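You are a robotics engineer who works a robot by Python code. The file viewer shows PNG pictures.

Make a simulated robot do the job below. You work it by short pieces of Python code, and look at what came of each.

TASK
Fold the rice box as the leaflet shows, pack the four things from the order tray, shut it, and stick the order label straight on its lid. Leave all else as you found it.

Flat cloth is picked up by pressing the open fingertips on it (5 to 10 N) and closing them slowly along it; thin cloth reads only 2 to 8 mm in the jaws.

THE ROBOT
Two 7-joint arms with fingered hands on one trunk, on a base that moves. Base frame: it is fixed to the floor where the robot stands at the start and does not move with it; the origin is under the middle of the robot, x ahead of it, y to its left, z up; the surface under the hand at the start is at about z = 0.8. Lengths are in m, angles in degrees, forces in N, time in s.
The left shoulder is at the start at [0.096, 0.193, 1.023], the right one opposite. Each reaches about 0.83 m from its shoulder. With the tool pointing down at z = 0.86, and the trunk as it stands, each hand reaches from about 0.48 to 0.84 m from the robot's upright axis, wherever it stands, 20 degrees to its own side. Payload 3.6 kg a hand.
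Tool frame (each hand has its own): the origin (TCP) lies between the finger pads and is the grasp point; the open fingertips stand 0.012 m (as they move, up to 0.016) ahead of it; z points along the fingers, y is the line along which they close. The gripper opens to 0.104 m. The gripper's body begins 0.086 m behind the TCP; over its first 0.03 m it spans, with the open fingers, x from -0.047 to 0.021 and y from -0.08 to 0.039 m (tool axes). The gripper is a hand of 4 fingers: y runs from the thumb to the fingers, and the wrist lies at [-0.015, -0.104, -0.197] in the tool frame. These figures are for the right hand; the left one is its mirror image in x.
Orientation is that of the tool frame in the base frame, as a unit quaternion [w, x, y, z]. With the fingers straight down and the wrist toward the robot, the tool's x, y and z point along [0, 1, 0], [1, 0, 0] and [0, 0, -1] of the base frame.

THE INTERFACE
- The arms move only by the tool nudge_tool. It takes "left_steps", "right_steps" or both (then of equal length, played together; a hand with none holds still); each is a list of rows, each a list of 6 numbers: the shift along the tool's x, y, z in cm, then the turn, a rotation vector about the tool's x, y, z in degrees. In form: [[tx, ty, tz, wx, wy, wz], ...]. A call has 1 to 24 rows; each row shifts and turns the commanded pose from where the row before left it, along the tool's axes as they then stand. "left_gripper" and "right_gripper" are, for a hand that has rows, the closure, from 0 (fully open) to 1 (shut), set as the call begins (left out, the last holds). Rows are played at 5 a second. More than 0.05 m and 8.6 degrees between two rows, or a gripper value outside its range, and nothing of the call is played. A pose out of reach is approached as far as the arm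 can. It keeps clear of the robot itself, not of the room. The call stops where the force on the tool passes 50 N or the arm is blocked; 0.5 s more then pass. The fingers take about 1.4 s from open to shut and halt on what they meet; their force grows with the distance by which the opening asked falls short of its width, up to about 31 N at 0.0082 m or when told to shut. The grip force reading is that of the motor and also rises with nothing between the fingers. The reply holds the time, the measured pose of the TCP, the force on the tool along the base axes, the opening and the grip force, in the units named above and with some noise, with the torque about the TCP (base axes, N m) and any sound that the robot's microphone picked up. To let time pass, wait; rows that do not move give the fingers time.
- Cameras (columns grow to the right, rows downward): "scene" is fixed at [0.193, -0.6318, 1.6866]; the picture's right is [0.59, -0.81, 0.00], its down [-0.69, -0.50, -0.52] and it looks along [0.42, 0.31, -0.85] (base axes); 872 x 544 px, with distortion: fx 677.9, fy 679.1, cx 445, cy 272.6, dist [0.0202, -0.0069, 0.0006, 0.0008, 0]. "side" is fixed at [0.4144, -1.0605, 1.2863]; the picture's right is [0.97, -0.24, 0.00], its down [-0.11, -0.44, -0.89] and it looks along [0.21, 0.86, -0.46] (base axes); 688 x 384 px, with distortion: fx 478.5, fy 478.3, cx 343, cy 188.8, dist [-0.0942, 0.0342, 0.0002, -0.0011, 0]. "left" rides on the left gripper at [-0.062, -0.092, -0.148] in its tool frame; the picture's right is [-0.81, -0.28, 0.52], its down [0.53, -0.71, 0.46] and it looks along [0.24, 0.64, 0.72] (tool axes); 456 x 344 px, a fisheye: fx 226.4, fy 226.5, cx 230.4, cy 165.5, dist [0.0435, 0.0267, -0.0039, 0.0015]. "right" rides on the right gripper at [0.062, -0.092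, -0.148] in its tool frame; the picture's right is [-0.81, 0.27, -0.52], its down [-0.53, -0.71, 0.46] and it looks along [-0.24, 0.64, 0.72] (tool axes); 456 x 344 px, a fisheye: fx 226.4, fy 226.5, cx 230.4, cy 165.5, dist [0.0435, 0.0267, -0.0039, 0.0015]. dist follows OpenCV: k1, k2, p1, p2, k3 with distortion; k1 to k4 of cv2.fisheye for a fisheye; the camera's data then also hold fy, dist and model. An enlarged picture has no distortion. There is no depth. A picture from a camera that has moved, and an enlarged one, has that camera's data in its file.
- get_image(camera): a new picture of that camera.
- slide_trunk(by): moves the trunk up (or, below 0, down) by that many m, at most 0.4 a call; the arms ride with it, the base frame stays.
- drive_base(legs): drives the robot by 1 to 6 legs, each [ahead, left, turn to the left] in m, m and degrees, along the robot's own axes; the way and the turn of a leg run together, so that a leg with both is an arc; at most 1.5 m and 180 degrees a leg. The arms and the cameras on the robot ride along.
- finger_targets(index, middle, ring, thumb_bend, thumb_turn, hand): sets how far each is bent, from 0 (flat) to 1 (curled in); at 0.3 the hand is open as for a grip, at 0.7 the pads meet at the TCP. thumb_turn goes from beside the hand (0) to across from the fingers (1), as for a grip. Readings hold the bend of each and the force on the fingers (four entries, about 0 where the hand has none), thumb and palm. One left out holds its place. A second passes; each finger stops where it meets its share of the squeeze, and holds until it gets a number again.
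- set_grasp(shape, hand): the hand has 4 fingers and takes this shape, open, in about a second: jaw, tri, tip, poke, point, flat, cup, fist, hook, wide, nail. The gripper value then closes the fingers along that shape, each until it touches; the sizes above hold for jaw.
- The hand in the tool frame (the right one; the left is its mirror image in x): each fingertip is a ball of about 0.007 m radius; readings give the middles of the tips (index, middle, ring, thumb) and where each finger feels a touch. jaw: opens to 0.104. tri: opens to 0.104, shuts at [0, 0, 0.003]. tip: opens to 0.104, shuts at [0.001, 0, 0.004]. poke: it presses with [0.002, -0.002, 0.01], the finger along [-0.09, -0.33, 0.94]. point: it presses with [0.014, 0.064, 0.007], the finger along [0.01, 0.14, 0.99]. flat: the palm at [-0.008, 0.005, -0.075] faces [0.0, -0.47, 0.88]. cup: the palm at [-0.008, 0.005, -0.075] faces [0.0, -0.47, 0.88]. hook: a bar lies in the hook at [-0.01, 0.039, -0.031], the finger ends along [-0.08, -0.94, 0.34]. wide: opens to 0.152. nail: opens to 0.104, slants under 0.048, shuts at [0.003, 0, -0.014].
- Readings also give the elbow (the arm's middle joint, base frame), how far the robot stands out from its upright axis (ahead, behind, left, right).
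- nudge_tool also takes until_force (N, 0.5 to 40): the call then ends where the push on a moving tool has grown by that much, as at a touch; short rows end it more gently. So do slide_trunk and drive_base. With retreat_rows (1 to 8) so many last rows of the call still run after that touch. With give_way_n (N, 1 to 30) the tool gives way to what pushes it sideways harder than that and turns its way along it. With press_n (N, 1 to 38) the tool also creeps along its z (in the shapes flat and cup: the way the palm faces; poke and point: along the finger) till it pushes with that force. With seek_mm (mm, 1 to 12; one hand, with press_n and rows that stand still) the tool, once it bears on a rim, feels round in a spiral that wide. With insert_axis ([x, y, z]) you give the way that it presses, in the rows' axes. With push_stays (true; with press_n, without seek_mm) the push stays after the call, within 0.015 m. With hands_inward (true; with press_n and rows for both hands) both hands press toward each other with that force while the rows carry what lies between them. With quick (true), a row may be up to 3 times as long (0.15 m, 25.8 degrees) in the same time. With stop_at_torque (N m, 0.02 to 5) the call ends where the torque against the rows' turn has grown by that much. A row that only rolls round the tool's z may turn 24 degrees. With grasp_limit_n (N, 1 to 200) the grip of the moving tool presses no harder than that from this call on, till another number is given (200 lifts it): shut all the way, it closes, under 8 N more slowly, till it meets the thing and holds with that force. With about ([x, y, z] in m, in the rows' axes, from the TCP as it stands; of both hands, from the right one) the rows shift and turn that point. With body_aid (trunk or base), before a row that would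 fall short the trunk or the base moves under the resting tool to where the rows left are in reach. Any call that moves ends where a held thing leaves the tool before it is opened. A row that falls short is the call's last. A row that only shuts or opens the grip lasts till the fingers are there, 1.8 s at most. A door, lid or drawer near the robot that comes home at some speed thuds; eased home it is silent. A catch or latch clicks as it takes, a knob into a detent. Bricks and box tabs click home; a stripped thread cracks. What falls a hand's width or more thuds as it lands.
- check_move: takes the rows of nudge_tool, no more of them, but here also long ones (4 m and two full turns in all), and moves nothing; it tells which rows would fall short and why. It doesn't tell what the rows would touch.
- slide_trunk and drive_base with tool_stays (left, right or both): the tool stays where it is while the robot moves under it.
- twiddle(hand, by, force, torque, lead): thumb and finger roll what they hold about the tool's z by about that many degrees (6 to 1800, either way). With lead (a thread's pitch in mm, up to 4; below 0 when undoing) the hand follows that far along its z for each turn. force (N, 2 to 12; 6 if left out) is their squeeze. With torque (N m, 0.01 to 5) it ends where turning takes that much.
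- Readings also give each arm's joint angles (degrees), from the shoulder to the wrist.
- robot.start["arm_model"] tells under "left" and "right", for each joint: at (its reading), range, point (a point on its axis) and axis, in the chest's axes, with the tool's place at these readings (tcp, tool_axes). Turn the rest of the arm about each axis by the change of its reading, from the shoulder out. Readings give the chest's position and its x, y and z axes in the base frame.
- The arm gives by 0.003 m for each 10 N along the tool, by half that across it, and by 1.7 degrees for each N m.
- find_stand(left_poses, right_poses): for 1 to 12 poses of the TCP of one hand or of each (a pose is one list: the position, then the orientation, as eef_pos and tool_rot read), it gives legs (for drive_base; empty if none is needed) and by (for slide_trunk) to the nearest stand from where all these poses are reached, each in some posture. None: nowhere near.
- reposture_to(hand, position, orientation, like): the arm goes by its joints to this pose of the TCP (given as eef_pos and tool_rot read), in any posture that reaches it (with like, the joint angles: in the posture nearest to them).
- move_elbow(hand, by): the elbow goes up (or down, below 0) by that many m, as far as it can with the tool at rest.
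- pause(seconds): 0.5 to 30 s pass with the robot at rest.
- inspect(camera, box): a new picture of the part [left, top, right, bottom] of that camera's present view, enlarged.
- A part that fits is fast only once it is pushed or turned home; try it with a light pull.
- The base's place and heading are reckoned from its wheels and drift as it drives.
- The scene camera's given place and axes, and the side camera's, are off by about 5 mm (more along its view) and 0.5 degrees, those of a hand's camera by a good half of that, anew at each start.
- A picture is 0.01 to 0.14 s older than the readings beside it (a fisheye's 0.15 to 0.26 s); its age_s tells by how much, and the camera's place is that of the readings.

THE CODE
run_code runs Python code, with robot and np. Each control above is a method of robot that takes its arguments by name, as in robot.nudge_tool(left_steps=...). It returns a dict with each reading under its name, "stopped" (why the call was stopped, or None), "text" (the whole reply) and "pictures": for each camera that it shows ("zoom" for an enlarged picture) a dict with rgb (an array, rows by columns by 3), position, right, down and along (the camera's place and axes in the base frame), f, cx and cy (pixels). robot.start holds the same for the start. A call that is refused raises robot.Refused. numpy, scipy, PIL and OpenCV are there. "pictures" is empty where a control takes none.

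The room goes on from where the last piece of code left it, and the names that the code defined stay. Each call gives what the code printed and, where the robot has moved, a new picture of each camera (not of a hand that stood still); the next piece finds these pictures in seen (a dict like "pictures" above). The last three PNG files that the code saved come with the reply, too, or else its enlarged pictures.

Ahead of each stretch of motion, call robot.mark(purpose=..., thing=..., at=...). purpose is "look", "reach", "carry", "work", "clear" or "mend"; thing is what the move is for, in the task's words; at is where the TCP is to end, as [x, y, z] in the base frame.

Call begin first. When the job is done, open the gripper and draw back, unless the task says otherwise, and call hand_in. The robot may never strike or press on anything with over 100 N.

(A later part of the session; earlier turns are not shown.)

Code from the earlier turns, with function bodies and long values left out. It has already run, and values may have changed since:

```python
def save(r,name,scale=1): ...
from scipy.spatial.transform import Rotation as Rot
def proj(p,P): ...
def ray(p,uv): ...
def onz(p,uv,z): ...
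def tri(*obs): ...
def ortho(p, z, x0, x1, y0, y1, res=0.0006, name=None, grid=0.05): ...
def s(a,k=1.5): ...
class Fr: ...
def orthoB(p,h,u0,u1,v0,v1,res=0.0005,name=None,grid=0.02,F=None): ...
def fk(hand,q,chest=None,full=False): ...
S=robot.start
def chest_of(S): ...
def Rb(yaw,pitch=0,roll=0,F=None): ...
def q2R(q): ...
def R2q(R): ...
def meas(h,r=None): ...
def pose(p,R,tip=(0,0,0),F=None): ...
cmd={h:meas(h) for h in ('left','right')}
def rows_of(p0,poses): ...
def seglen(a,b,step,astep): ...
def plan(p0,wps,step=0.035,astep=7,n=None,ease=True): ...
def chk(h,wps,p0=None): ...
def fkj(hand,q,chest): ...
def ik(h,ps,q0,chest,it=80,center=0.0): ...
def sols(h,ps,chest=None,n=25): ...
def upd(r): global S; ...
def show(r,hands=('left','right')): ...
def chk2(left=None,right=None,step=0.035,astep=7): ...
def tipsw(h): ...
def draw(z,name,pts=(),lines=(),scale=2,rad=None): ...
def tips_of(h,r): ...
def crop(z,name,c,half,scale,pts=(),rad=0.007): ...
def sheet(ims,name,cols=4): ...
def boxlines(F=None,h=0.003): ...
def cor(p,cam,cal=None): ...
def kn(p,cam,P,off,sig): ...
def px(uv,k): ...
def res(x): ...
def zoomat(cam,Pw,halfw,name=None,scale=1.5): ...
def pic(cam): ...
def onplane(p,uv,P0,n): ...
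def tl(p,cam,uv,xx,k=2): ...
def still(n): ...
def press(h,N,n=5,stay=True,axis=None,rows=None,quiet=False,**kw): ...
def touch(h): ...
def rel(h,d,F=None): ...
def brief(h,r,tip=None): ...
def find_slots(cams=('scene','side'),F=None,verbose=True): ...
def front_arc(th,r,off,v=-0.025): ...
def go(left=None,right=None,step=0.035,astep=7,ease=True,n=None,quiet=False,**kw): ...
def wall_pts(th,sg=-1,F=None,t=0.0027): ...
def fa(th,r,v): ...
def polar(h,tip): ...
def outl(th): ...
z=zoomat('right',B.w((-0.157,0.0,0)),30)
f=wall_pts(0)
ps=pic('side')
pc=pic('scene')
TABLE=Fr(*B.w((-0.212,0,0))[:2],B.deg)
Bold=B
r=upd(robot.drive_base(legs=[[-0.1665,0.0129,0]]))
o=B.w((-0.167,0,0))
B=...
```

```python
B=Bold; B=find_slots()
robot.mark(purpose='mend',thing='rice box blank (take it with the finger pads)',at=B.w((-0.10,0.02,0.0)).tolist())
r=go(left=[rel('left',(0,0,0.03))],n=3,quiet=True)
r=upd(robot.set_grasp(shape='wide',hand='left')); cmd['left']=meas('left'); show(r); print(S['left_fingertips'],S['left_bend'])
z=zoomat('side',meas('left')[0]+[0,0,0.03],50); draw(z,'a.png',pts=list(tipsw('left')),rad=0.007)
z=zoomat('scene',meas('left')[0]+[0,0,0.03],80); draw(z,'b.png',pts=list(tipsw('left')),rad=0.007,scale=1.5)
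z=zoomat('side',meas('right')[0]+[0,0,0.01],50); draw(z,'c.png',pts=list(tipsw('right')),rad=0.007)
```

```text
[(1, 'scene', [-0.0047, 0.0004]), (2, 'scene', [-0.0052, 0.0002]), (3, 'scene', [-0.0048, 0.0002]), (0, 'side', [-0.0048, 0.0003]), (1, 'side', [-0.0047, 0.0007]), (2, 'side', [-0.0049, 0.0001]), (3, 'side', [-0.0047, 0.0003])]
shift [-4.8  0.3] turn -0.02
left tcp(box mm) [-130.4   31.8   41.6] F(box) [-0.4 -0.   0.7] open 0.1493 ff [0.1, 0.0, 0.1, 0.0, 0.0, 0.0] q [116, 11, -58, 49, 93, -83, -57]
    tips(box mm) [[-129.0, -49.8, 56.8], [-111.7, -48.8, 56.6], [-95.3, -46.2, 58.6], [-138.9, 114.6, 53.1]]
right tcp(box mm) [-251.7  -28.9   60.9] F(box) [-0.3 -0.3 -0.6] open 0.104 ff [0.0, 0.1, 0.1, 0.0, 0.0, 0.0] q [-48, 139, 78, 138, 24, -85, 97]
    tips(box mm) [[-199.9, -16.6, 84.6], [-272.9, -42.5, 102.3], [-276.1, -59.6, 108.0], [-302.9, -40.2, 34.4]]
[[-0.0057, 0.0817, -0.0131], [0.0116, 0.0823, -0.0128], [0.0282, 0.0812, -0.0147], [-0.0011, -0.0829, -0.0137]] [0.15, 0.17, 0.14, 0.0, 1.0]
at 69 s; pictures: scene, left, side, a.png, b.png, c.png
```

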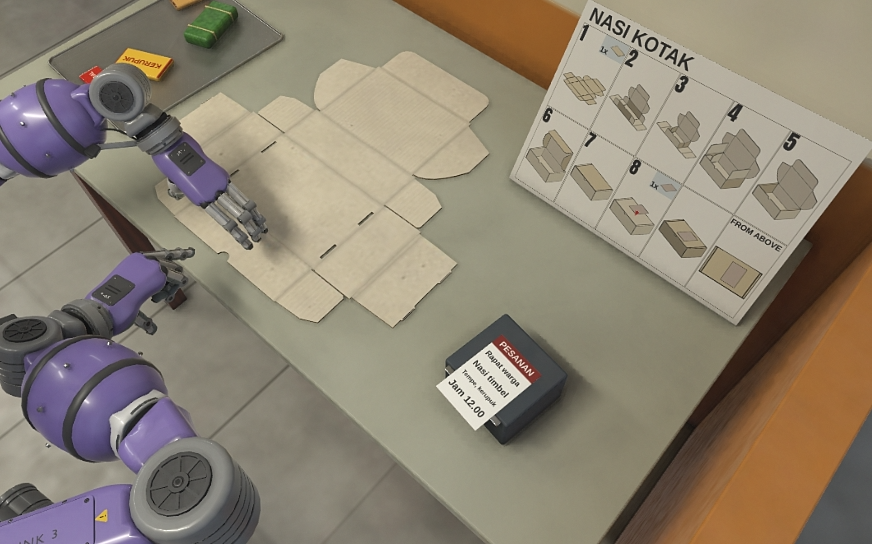

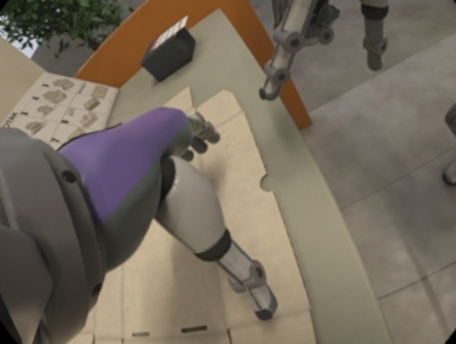

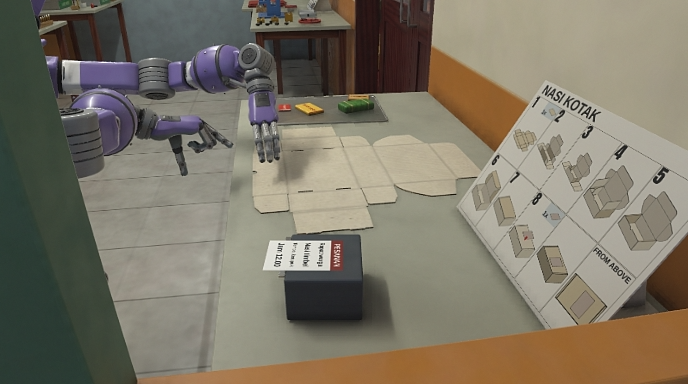

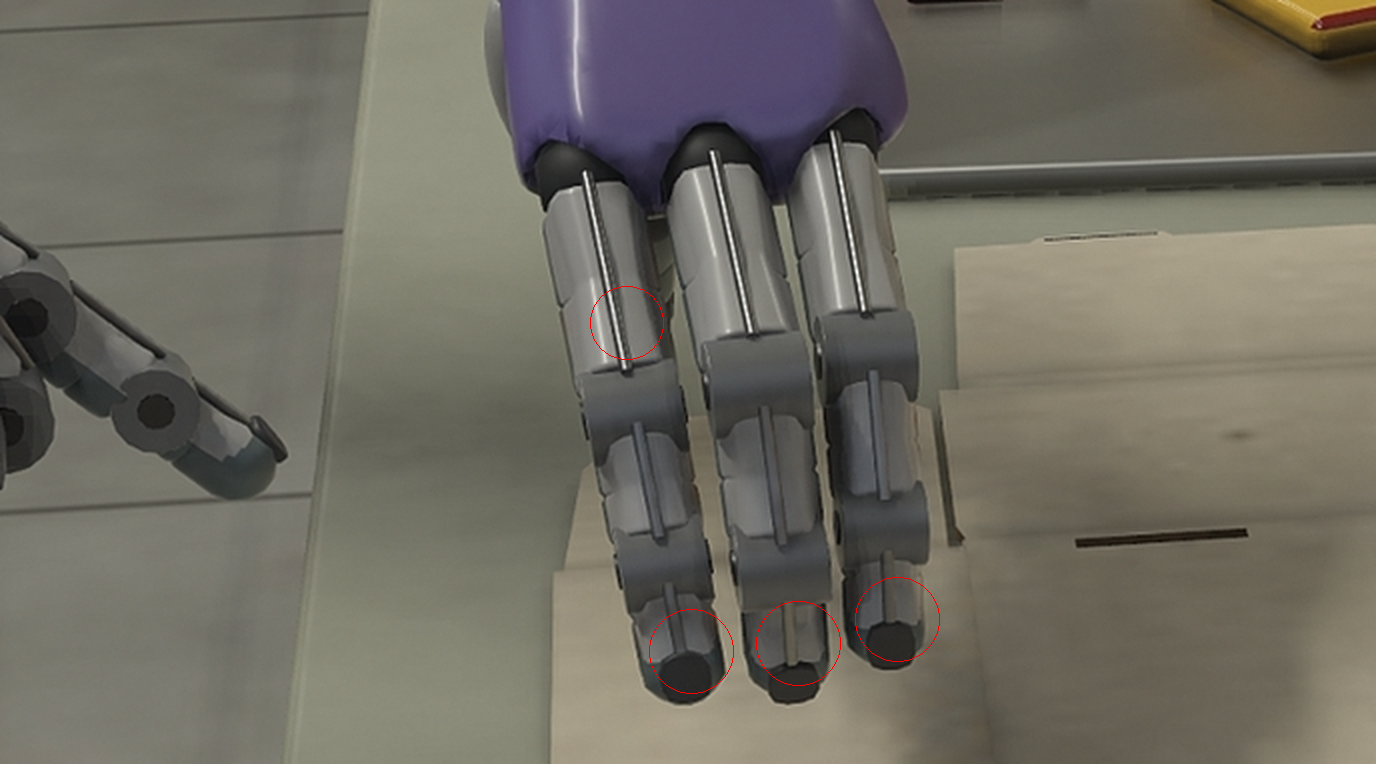

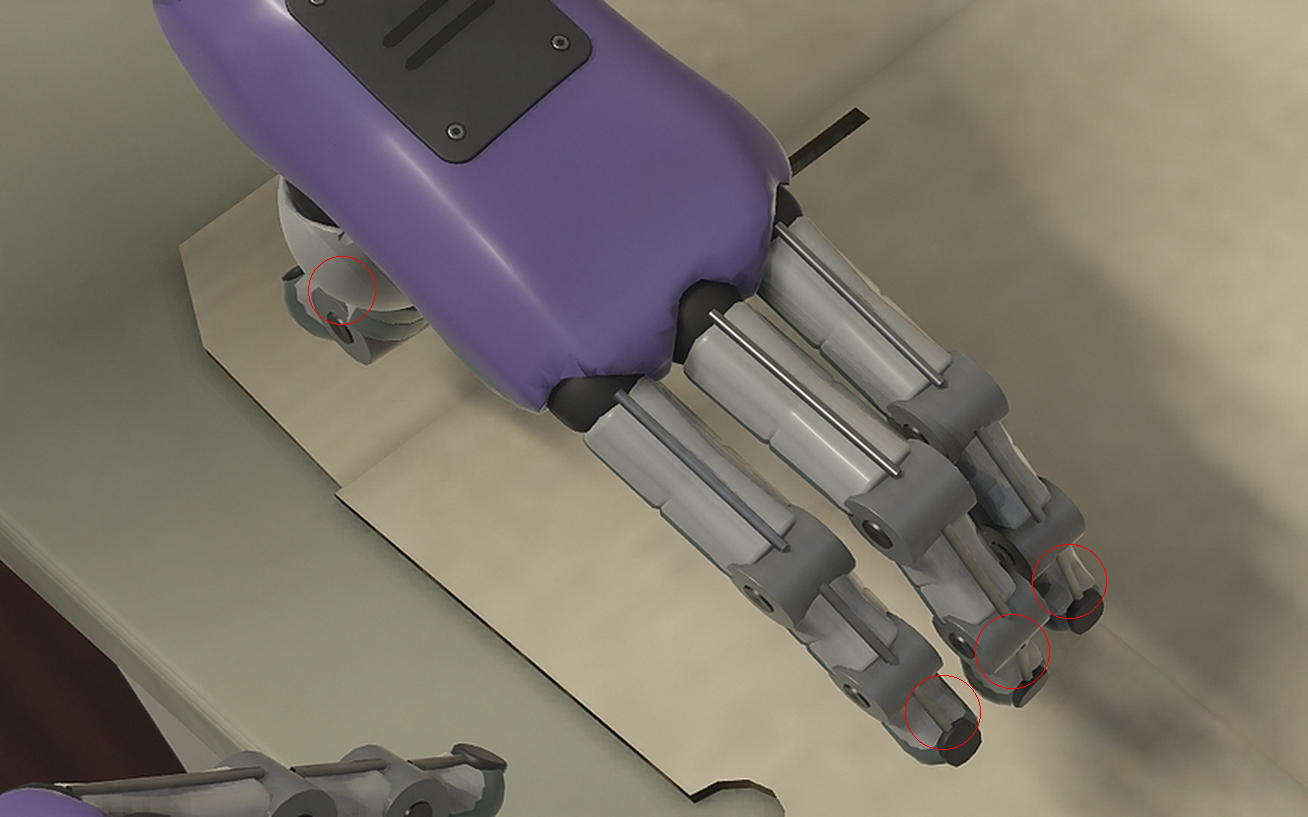

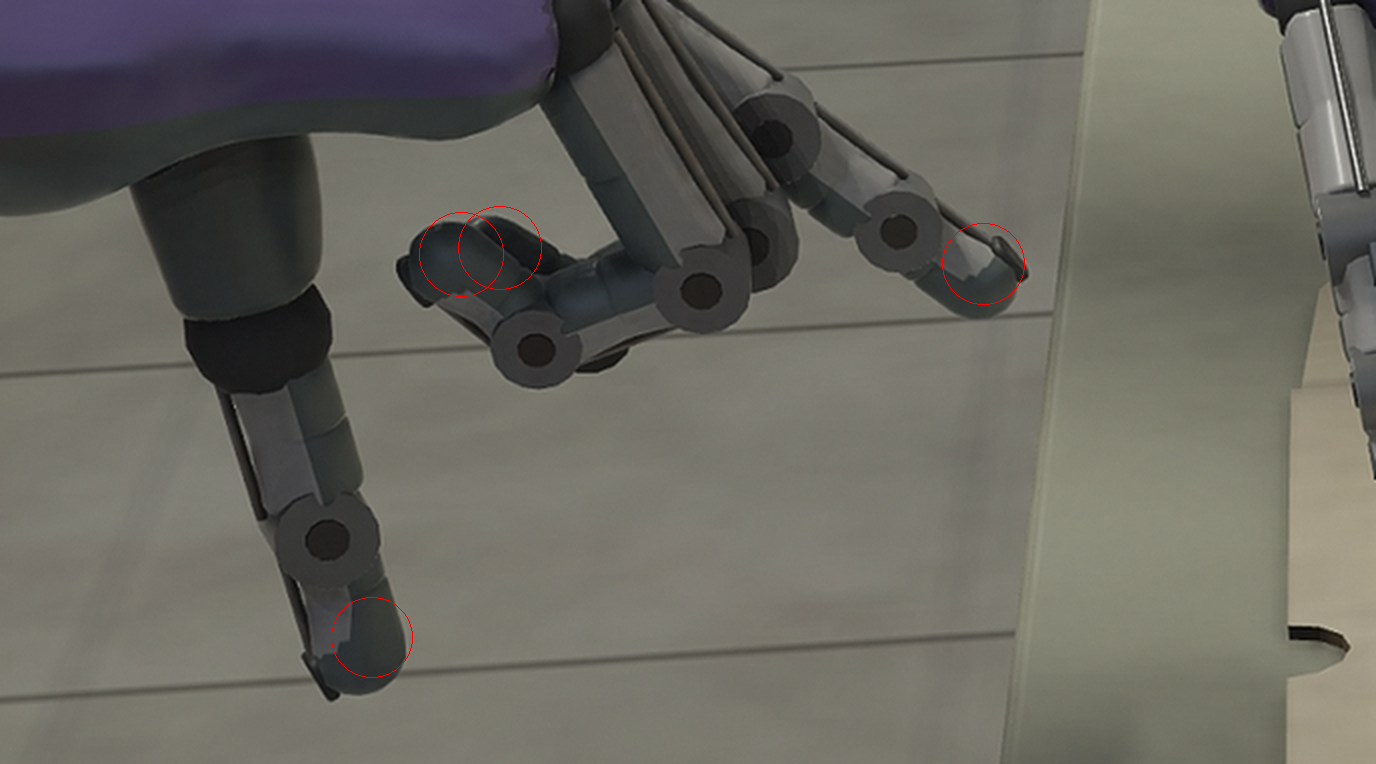

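```python
DR=np.array([0.0023,0.0003,0.0]); DYAW=0.0; DC=np.array([0.45,0,0.8])   # true world -> frame of the readings
_cor=cor
def cor(p,cam,cal=None):
    q=_cor(p,cam,cal)
    if cam in('scene','side'):
        Rz=Rot.from_euler('z',DYAW,degrees=True).as_matrix()
        q['position']=Rz@(q['position']-DC)+DC+DR
        for k in('right','down','along'): q[k]=Rz@q[k]
    return q
B=Fr(B.o[0]+DR[0],B.o[1]+DR[1],B.deg); TABLE=Fr(TABLE.o[0]+DR[0],TABLE.o[1]+DR[1],TABLE.deg); print(B.b(TABLE.o))
TH=np.array([-0.0004,-0.0587,0.0018])
tgt=pose((-0.345,-0.14,0.02),Rb(12,40),TH)
ch=chest_of(S); q0=np.array(S['right_joint angles'])
q1,e,pts=ik('right',tgt,[130,40,-100,130,24,-80,90],ch,center=0.5); print(q1.round(),e,pts[3].round(2))
for t in np.linspace(0,1,9):
    P,R,J,pts=fkj('right',q0+(q1-q0)*t,ch); print(B.b(P).round(3),B.b(P+R@np.array([0,0.058,0])).round(3),'elbow',pts[3].round(2))
LI=np.array(S['left_fingertips'][0])
chk2(left=[pose((-0.07,-0.01,0.04),Rb(-40,-4,10),LI),pose((-0.025,0,0.01),Rb(-25,-4,15),LI),pose((-0.187,0,0.01),Rb(-25,-4,15),LI)])
```

```text
[-0.20718994 -0.00036716  0.        ]
[ 110.   74. -102.  144.  -21.  -58.  100.] 0.054541417574887216 [ 0.04 -0.47  0.98]
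[-0.253 -0.029  0.06 ] [-0.202 -0.018  0.085] elbow [ 0.19 -0.36  1.04]
[-0.214 -0.133  0.083] [-0.165 -0.123  0.113] elbow [ 0.14 -0.4   1.1 ]
[-0.202 -0.239  0.109] [-0.155 -0.232  0.143] elbow [ 0.08 -0.43  1.13]
[-0.215 -0.322  0.118] [-0.17  -0.322  0.155] elbow [ 0.02 -0.46  1.13]
[-0.235 -0.364  0.102] [-0.191 -0.369  0.139] elbow [-0.03 -0.48  1.1 ]
[-0.245 -0.355  0.071] [-0.201 -0.363  0.108] elbow [-0.05 -0.49  1.05]
[-0.245 -0.299  0.046] [-0.2   -0.306  0.082] elbow [-0.04 -0.49  1.01]
[-0.245 -0.217  0.036] [-0.201 -0.217  0.073] elbow [-0.   -0.48  0.98]
[-0.259 -0.134  0.037] [-0.217 -0.122  0.076] elbow [ 0.04 -0.47  0.98]
['every row is in reach']
at 69 s; pictures: scene, side
```

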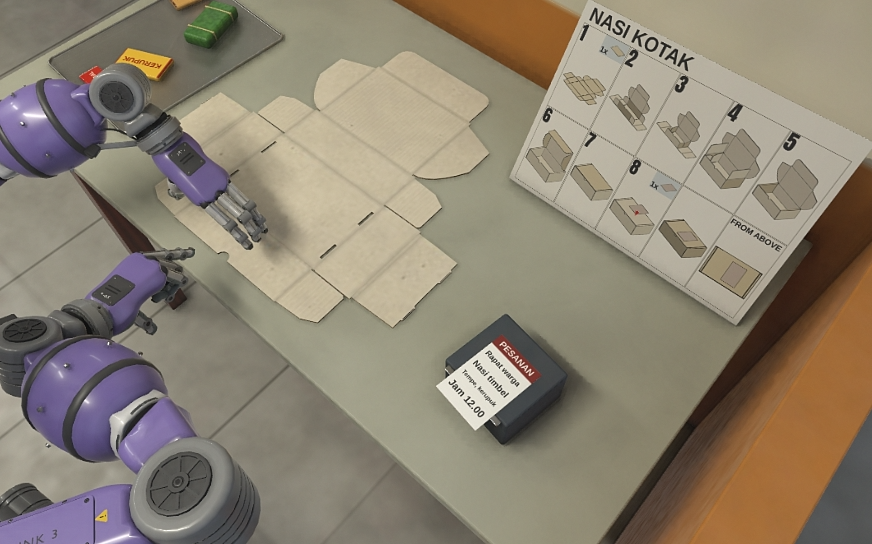

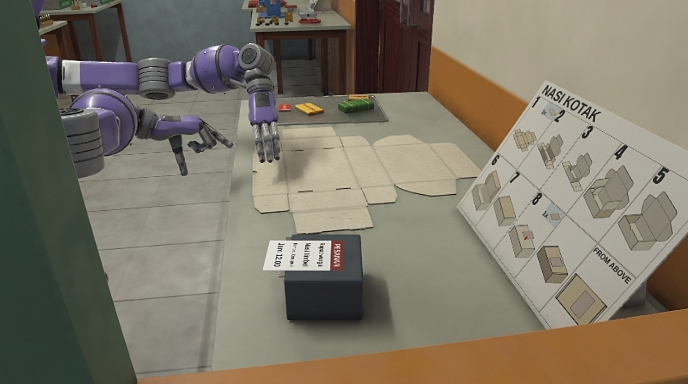

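```python
tgt=pose((-0.31,-0.20,0.04),Rb(40,20),TH)
q1,e,pts=ik('right',tgt,[125,50,-95,125,24,-70,80],ch,center=0.5); print(q1.round(),e,pts[3].round(2))
print(np.array([B.b(fkj('right',q0+(q1-q0)*t,ch)[0]) for t in np.linspace(0,1,7)]).round(3))
robot.mark(purpose='reach',thing='front wall (make room for the sliding blank)',at=tgt[0].tolist())
r=upd(robot.reposture_to(hand='right',position=tgt[0].tolist(),orientation=R2q(tgt[1]),like=q1.tolist())); cmd['right']=meas('right'); show(r,['right'])
robot.mark(purpose='reach',thing='rice box base',at=pose((-0.025,0,0.01),Rb(-25,-4,15),LI)[0].tolist())
r=go(left=[pose((-0.07,-0.015,0.035),Rb(-40,-4,10),LI),pose((-0.025,0,0.012),Rb(-25,-4,15),LI)],quiet=True)
r=press('left',7,n=4,stay=False); brief('left',r,S['left_fingertips'][0]); print(S['left_fingertips'])
```

```text
[125.  83. -90. 133.  66. -34.  27.] 4.110074110895135e-07 [ 0.   -0.49  1.02]
[[-0.253 -0.029  0.06 ]
 [-0.219 -0.169  0.079]
 [-0.231 -0.299  0.1  ]
 [-0.263 -0.362  0.087]
 [-0.277 -0.339  0.056]
 [-0.27  -0.256  0.046]
 [-0.268 -0.165  0.062]]
right tcp(box mm) [-267.  -164.6   62.6] F(box) [0.7 0.7 0.3] open 0.104 ff [0.1, 0.0, 0.1, 0.0, 0.0, 0.0] q [110, 82, -77, 132, 65, -35, 26]
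    tips(box mm) [[-225.5, -128.3, 81.6], [-276.4, -184.3, 105.8], [-270.9, -200.5, 112.1], [-308.5, -199.9, 40.7]]
left tcp(box mm) [-94.3  45.6  -0.6] F(box) [-2.1 -0.3  4.6] open 0.1518 ff [4.3, 0.6, 0.1, 0.0, 0.0, 0.0] q [113, 14, -73, 71, 47, -73, 22]
    tips(box mm) [[-22.2, 2.2, 8.1], [-15.6, 16.4, 9.8], [-8.1, 29.2, 17.7], [-170.9, 76.8, 19.5]]
    ["left joints allow a turn about the tool's z of: [50.0, -80.0]"]
left pt [-22.2   2.2   8.1] F [-2.1 -0.3  4.6] [4.3, 0.6, 0.1, 0.0, 0.0, 0.0] ['left_touch: [[-0.0081, 0.0877, -0.0099], [0.0064, 0.0881, -0.0068], -, -]'] 
[[-0.005, 0.0831, -0.015], [0.0106, 0.083, -0.0126], [0.027, 0.0839, -0.0164], [-0.0001, -0.0836, -0.0162]]
at 79 s; pictures: scene, right, left, side
```

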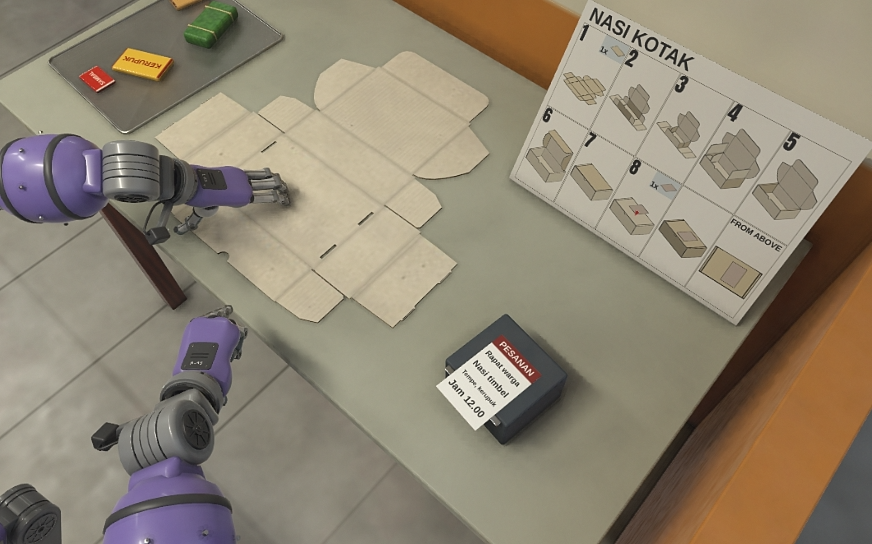

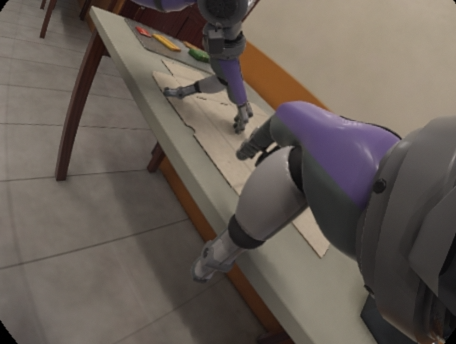

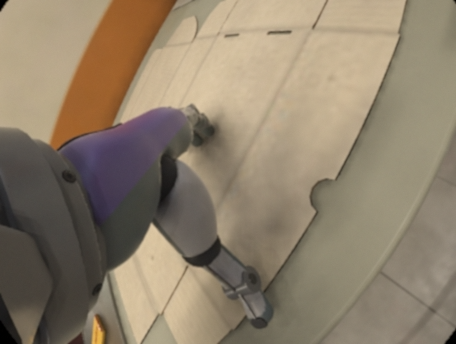

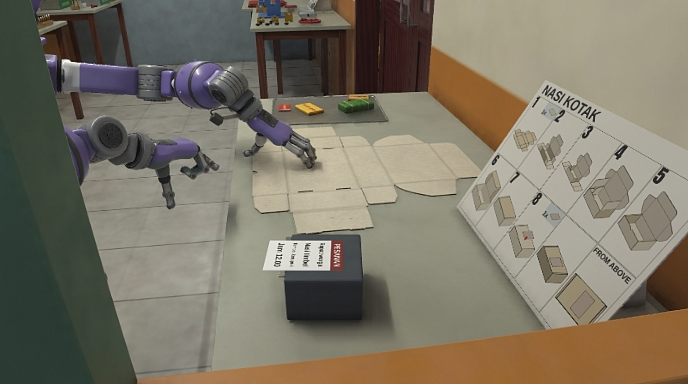

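```python
z=zoomat('side',tipsw('left')[0]+[-0.01,0,0.015],28); P,R=meas('left')
draw(z,'a.png',pts=[tipsw('left')[0]],rad=0.007)
z=zoomat('scene',tipsw('left')[0]+[-0.01,0,0.01],45); draw(z,'b.png',pts=[tipsw('left')[0]],rad=0.007,scale=1.5)
```

```text
at 79 s; pictures: a.png, b.png
```

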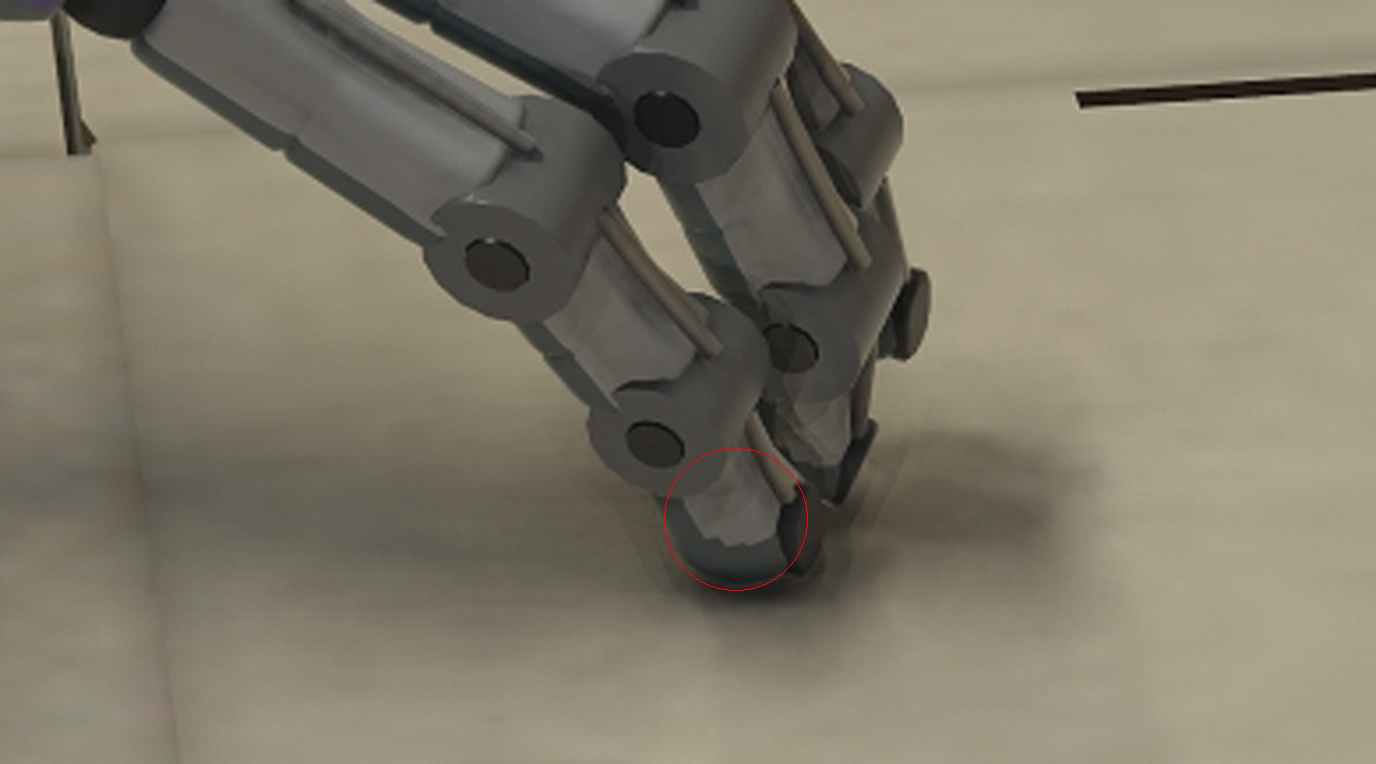

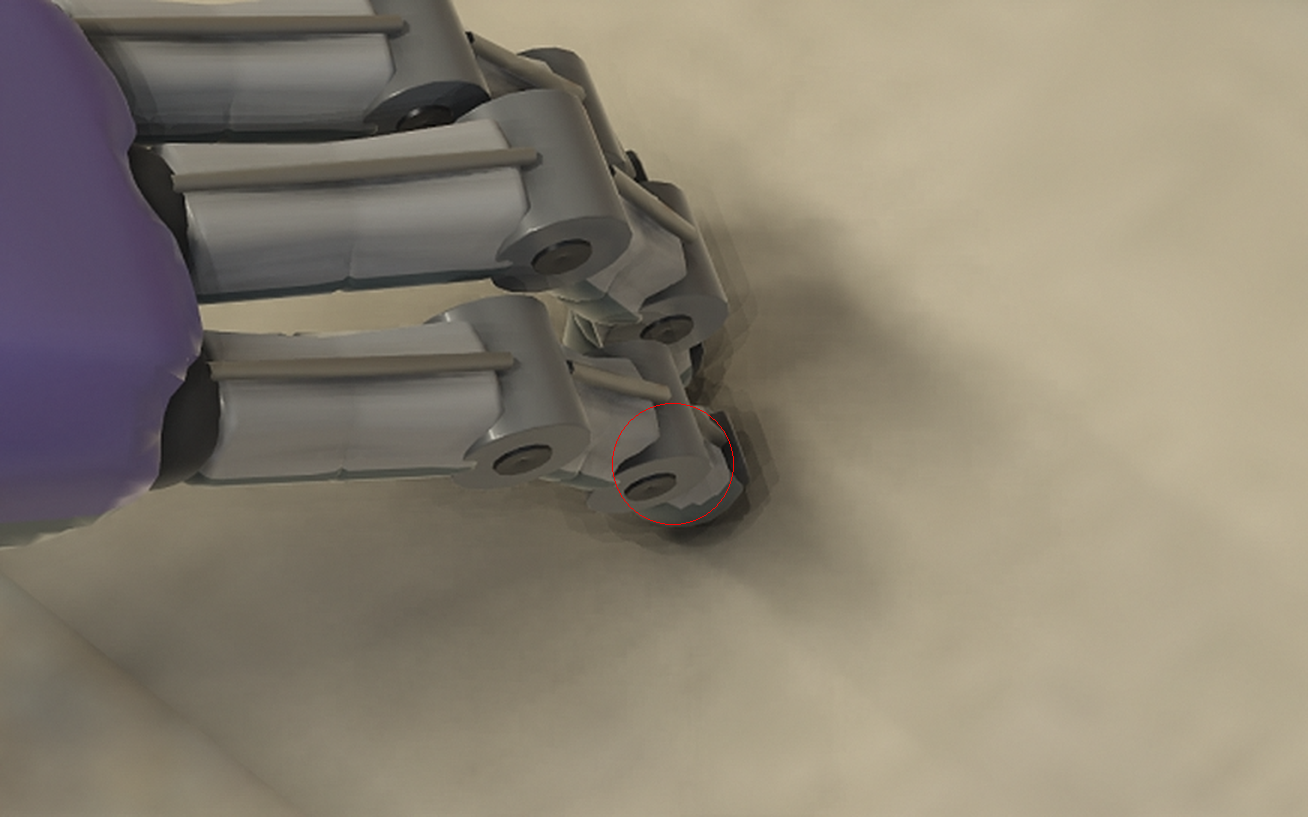

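```python
robot.mark(purpose='carry',thing='rice box blank (slide its front over the table edge)',at=(meas('left')[0]+B.R@np.array([-0.162,0,0])).tolist())
LI2=np.array(S['left_fingertips'][0]); c=B.b(cmd['left'][0]+cmd['left'][1]@LI2)
r=go(left=[pose(c+[-0.045,0,0],Rb(-25,-1.5,15),LI2)],n=5,press_n=6,quiet=True); brief('left',r,S['left_fingertips'][0]); print(S['left_fingertips'])
Bs=B
for du in (-0.042,-0.02,0):
    o=Bs.w((du,0,0))
    try:
        B=find_slots(F=Fr(o[0],o[1],Bs.deg)); print('found at',du); break
    except Exception as e: pass
print(B.b(TABLE.o))
```

```text
left pt [-64.8   1.5   7.5] F [ 1.8 -0.7  5.9] [5.2, 0.8, 0.0, 0.0, 0.0, 0.0] ['left_touch: [[-0.0082, 0.0885, -0.0114], [0.0064, 0.0879, -0.0069], -, -]'] 
[[-0.0061, 0.0845, -0.015], [0.0104, 0.0836, -0.0136], [0.027, 0.0839, -0.0164], [-0.0001, -0.0836, -0.0162]]
[]
[]
[(0, 'scene', [-0.0048, -0.0004]), (1, 'scene', [-0.0046, -0.0001]), (2, 'scene', [-0.0049, -0.0002]), (3, 'scene', [-0.0046, -0.0002]), (1, 'side', [-0.0043, 0.0001]), (2, 'side', [-0.0047, -0.0005]), (3, 'side', [-0.0047, -0.0002])]
shift [-4.7 -0.2] turn -0.01
found at 0
[-2.02529083e-01 -1.98537649e-04  0.00000000e+00]
at 80 s; pictures: scene, left, side, 155_zoom.png, 156_zoom.png, 157_zoom.png
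```

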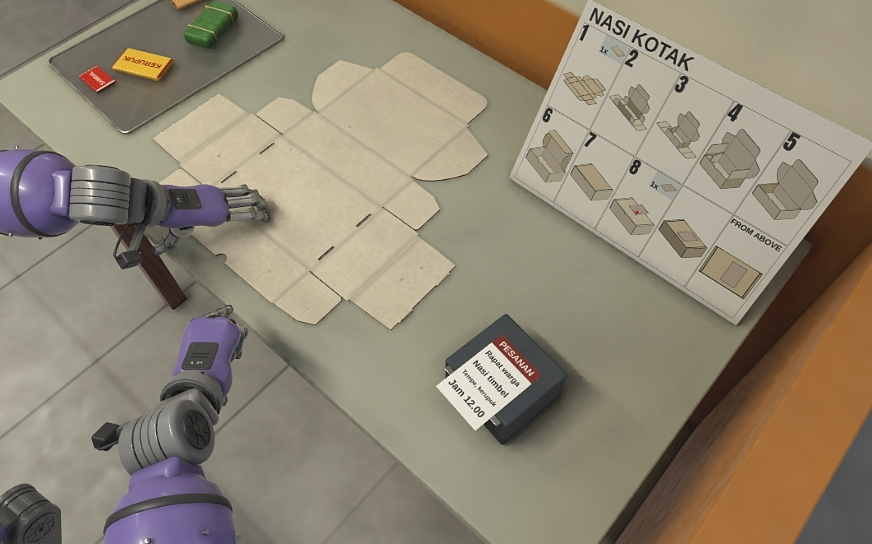

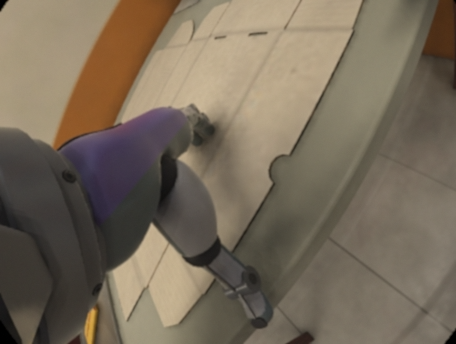

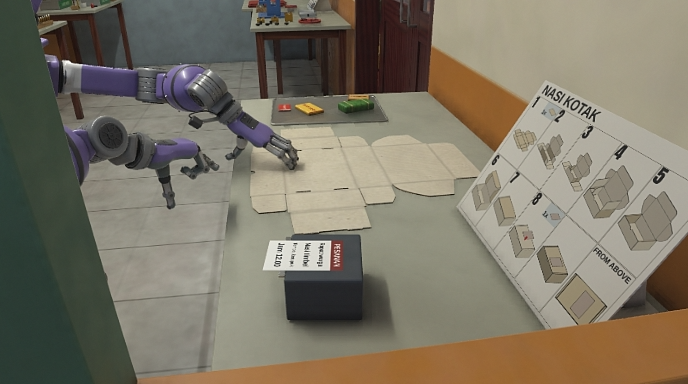

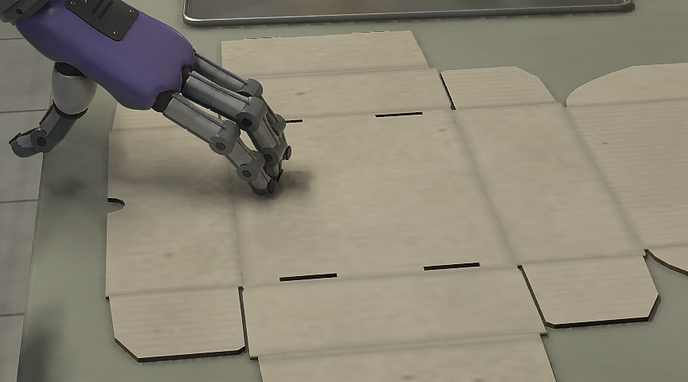

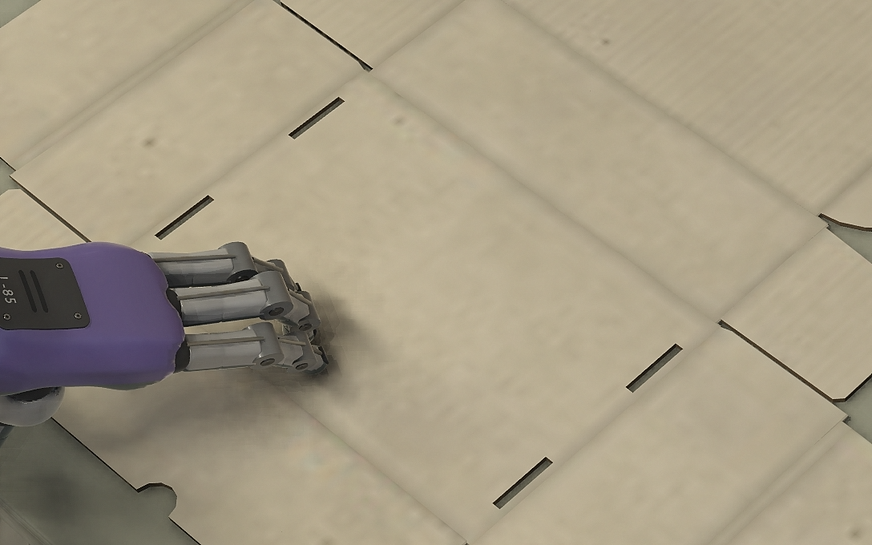

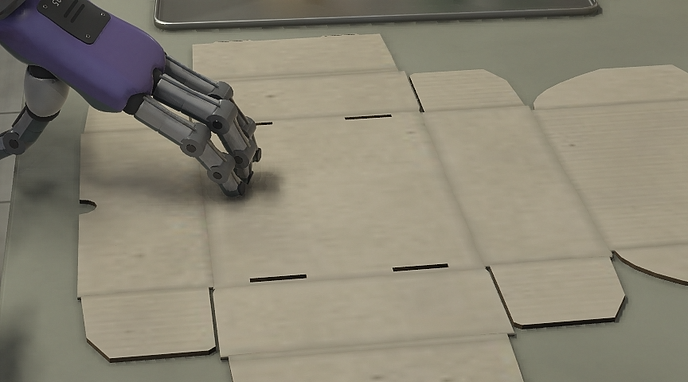

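```python
robot.mark(purpose='mend',thing='rice box blank (take it with the flat hand)',at=B.w((-0.10,0.04,0.0)).tolist())
FT_=np.array([0.0,0.106,-0.024])
r=go(left=[rel('left',(0,0,0.012)),pose((-0.005,0.0,0.035),Rb(-25,-8,0),FT_)],quiet=True)
r=upd(robot.set_grasp(shape='flat',hand='left')); cmd['left']=meas('left'); show(r,['left']); print(S['left_fingertips'],S['left_bend'])
z=zoomat('side',meas('left')[0]+[0.03,0,0.04],60); draw(z,'a.png',pts=list(tipsw('left')),rad=0.007)
```

```text
left tcp(box mm) [-103.9   46.    22.5] F(box) [-0.2 -0.2  0.3] open 0.0962 ff [0.0, 0.1, 0.0, 0.0, 0.0, 0.1] q [114, 14, -65, 64, 61, -77, 15]
    tips(box mm) [[-19.4, -7.3, 30.8], [-2.3, 9.8, 25.2], [0.1, 32.3, 30.8], [-75.4, -24.8, 58.8]]
[[-0.0121, 0.0965, -0.0241], [0.0106, 0.1055, -0.0198], [0.032, 0.0973, -0.0241], [-0.0518, 0.0495, -0.0449]] [0.01, 0.0, 0.01, 0.32, 0.15]
at 82 s; pictures: scene, left, side, a.png
```

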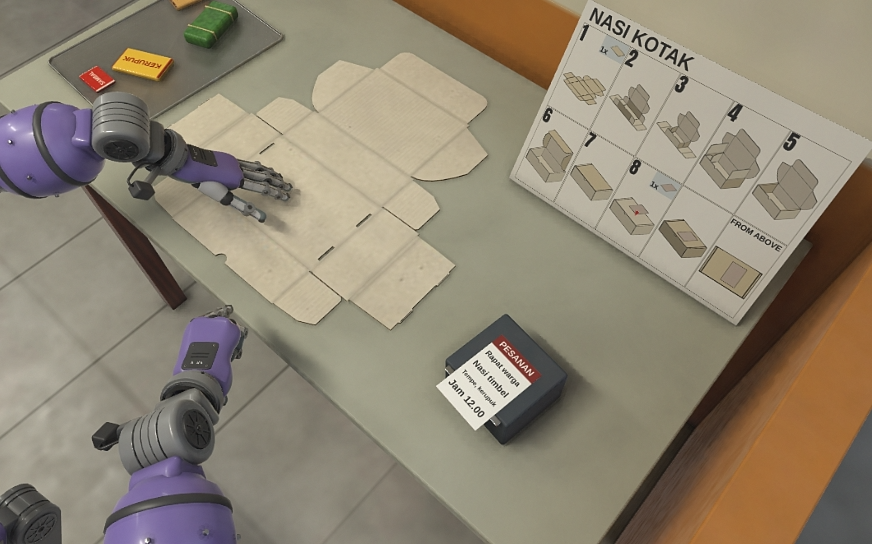

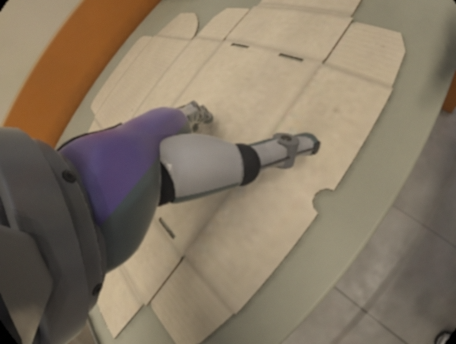

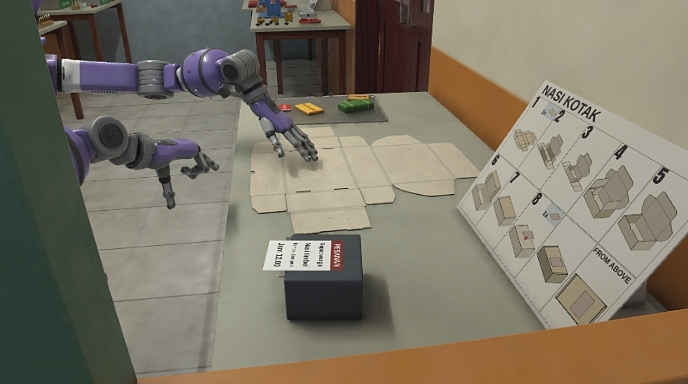

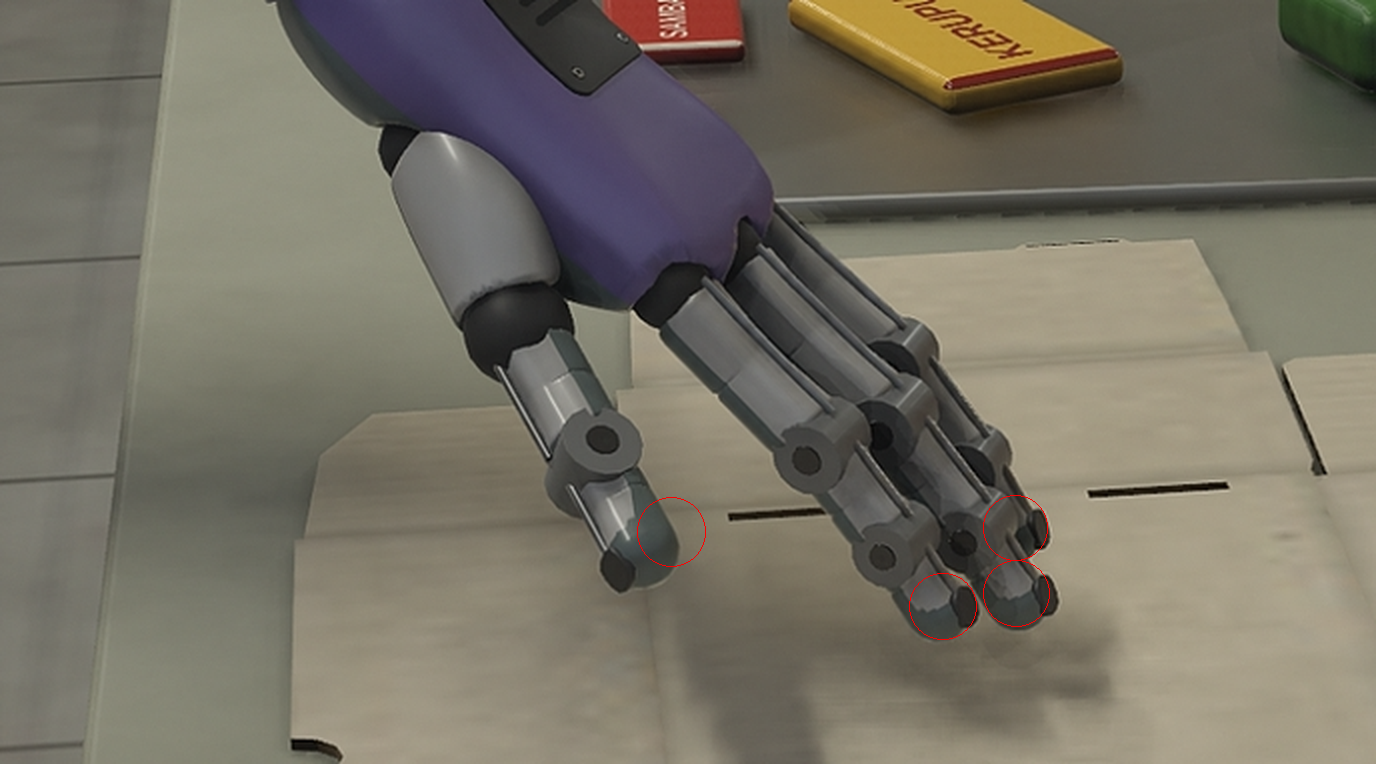

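```python
LM=np.array(S['left_fingertips'][1])
r=go(left=[pose((-0.005,0.0,0.011),Rb(-25,7,0),LM)],n=4,quiet=True)
r=press('left',7,n=3,stay=False,axis=(0,0,-1),quiet=True); brief('left',r,S['left_fingertips'][1]); print(S['left_fingertips'])
robot.mark(purpose='carry',thing='rice box blank (slide its front over the table edge)',at=(meas('left')[0]+B.R@np.array([-0.157,0,0])).tolist())
ax=[float(v) for v in cmd['left'][1].T@np.array([0,0,-1.])]
r=go(left=[rel('left',(-0.04,0,0))],n=4,press_n=7,insert_axis=ax,quiet=True); brief('left',r,S['left_fingertips'][1]); print(S['left_fingertips'])
def seek_slots(dus,cams=('scene','side')):
    import warnings
    for du in dus:
        o=B.w((du,0,0))
        try:
            with warnings.catch_warnings():
                warnings.simplefilter('ignore'); F=find_slots(cams,F=Fr(o[0],o[1],B.deg)); print('found at',du); return F
        except Exception as e: pass
B=seek_slots((-0.036,-0.018,0)) or B
print(B.b(TABLE.o))
```

```text
left pt [-4.  -0.6  8.6] F [-1.9  0.7  2.7] [0.2, 3.2, 0.2, 0.0, 0.1, 0.0] ['left_touch: [-, [0.0119, 0.1066, -0.0161], -, -]'] 
[[-0.0129, 0.0965, -0.0249], [0.0107, 0.1082, -0.0217], [0.0312, 0.0977, -0.0236], [-0.0399, 0.0556, -0.0474]]
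left pt [-42.6  -1.    8.5] F [ 3.1 -0.2  6.5] [1.3, 4.2, 0.1, 0.0, 0.0, 0.0] ['left_touch: [[-0.0117, 0.0952, -0.0178], [0.0106, 0.1069, -0.0169], -, -]'] 
[[-0.012, 0.0954, -0.0241], [0.0114, 0.1083, -0.0213], [0.0312, 0.0977, -0.0236], [-0.0399, 0.0556, -0.0474]]
[]
[(0, 'scene', [-0.0041, -0.0006]), (1, 'scene', [-0.0037, -0.0004]), (2, 'scene', [-0.0038, -0.0006]), (3, 'scene', [-0.0032, -0.0004]), (1, 'side', [-0.0034, -0.0001]), (2, 'side', [-0.0034, -0.0008]), (3, 'side', [-0.0033, -0.0004])]
shift [-3.6 -0.5] turn 0.09
found at -0.018
[-0.18092787  0.00056191  0.        ]
at 86 s; pictures: scene, left, side, 170_zoom.png, 171_zoom.png, 172_zoom.png
```

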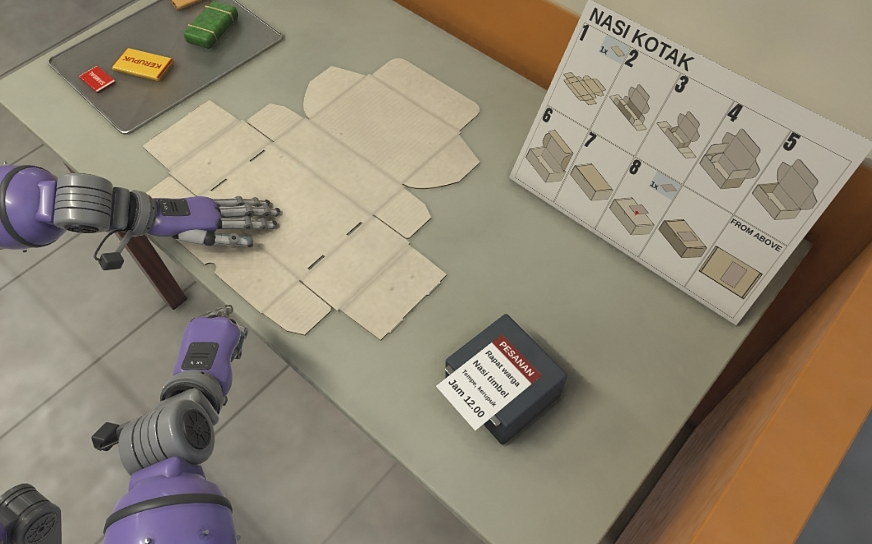

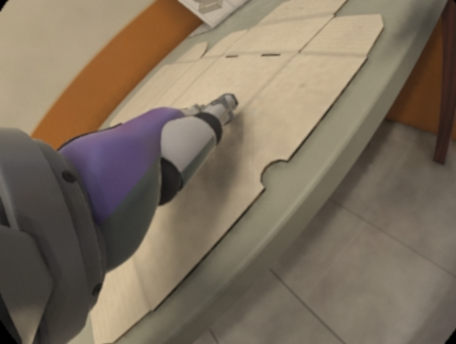

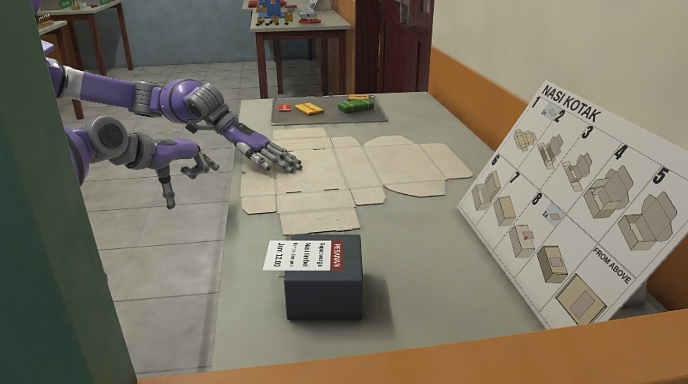

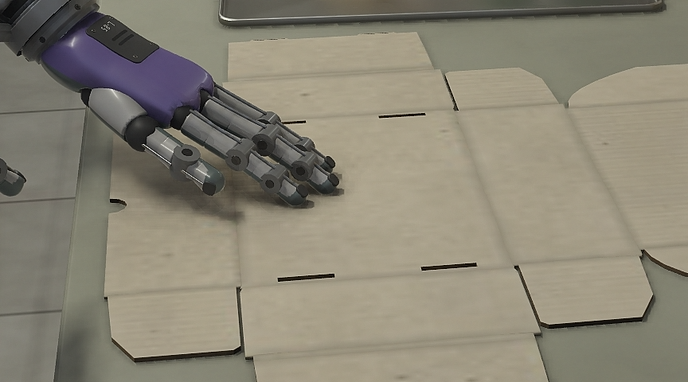

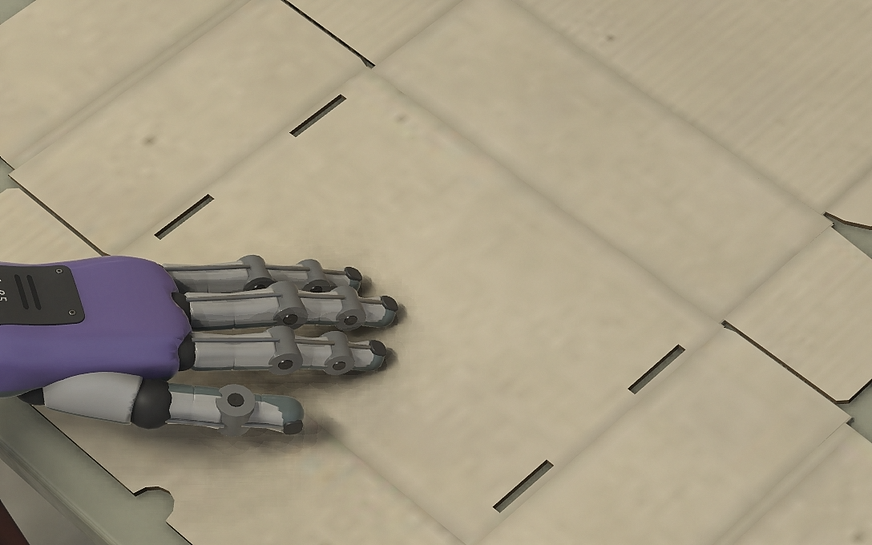

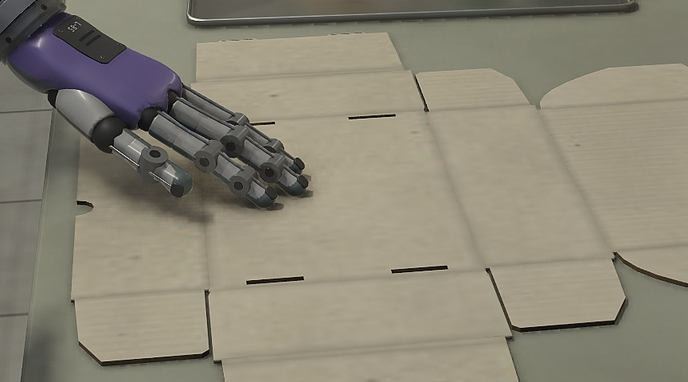

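```python
r=press('left',14,n=3,stay=False,axis=(0,0,-1),quiet=True); brief('left',r,S['left_fingertips'][1])
r=go(left=[rel('left',(-0.07,0,0))],n=8,press_n=14,insert_axis=ax,quiet=True); brief('left',r,S['left_fingertips'][1])
B=seek_slots((-0.066,-0.048,-0.03,-0.012)) or B
print(B.b(TABLE.o),B.deg); show(r,['left'])
```

```text
left pt [-20.1  -0.2   6.6] F [ 1.2  0.9 10.2] [0.6, 9.0, 0.6, 0.0, 0.1, 0.0] ['left_touch: [[-0.0123, 0.096, -0.0187], [0.0105, 0.1084, -0.0171], [0.0326, 0.0985, -0.0194], -]'] 
left pt [-88.5   1.1   7.3] F [ 4.8 -0.5 13.1] [0.7, 12.0, 0.3, 0.0, 0.0, 0.1] ['left_touch: [[-0.0117, 0.0962, -0.0208], [0.0107, 0.1066, -0.0182], -, -]'] 
[]
[(0, 'scene', [0.0099, 0.0012]), (1, 'scene', [0.0101, 0.001]), (2, 'scene', [0.0089, 0.0012]), (3, 'scene', [0.0092, 0.001]), (0, 'side', [0.0103, 0.0012]), (1, 'side', [0.0104, 0.0011]), (2, 'side', [0.0094, 0.0009]), (3, 'side', [0.0093, 0.0008])]
shift [9.7 1.1] turn -0.22
found at -0.048
[-0.14263067 -0.00103667  0.        ] -4.6235561311296705
left tcp(box mm) [-148.8   32.1  -33.4] F(box) [ 4.8 -0.5 13.1] open 0.0 ff [0.7, 12.0, 0.3, 0.0, 0.0, 0.1] q [93, 33, -65, 112, 35, -68, 42]
    tips(box mm) [[-70.8, -16.6, 9.2], [-50.2, -0.2, 7.3], [-49.7, 23.2, 10.0], [-123.0, -23.7, 22.8]]
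    ["left joints allow a turn about the tool's z of: [190.0, -140.0]"]
at 89 s; pictures: scene, left, side, 178_zoom.png, 179_zoom.png, 180_zoom.png
```

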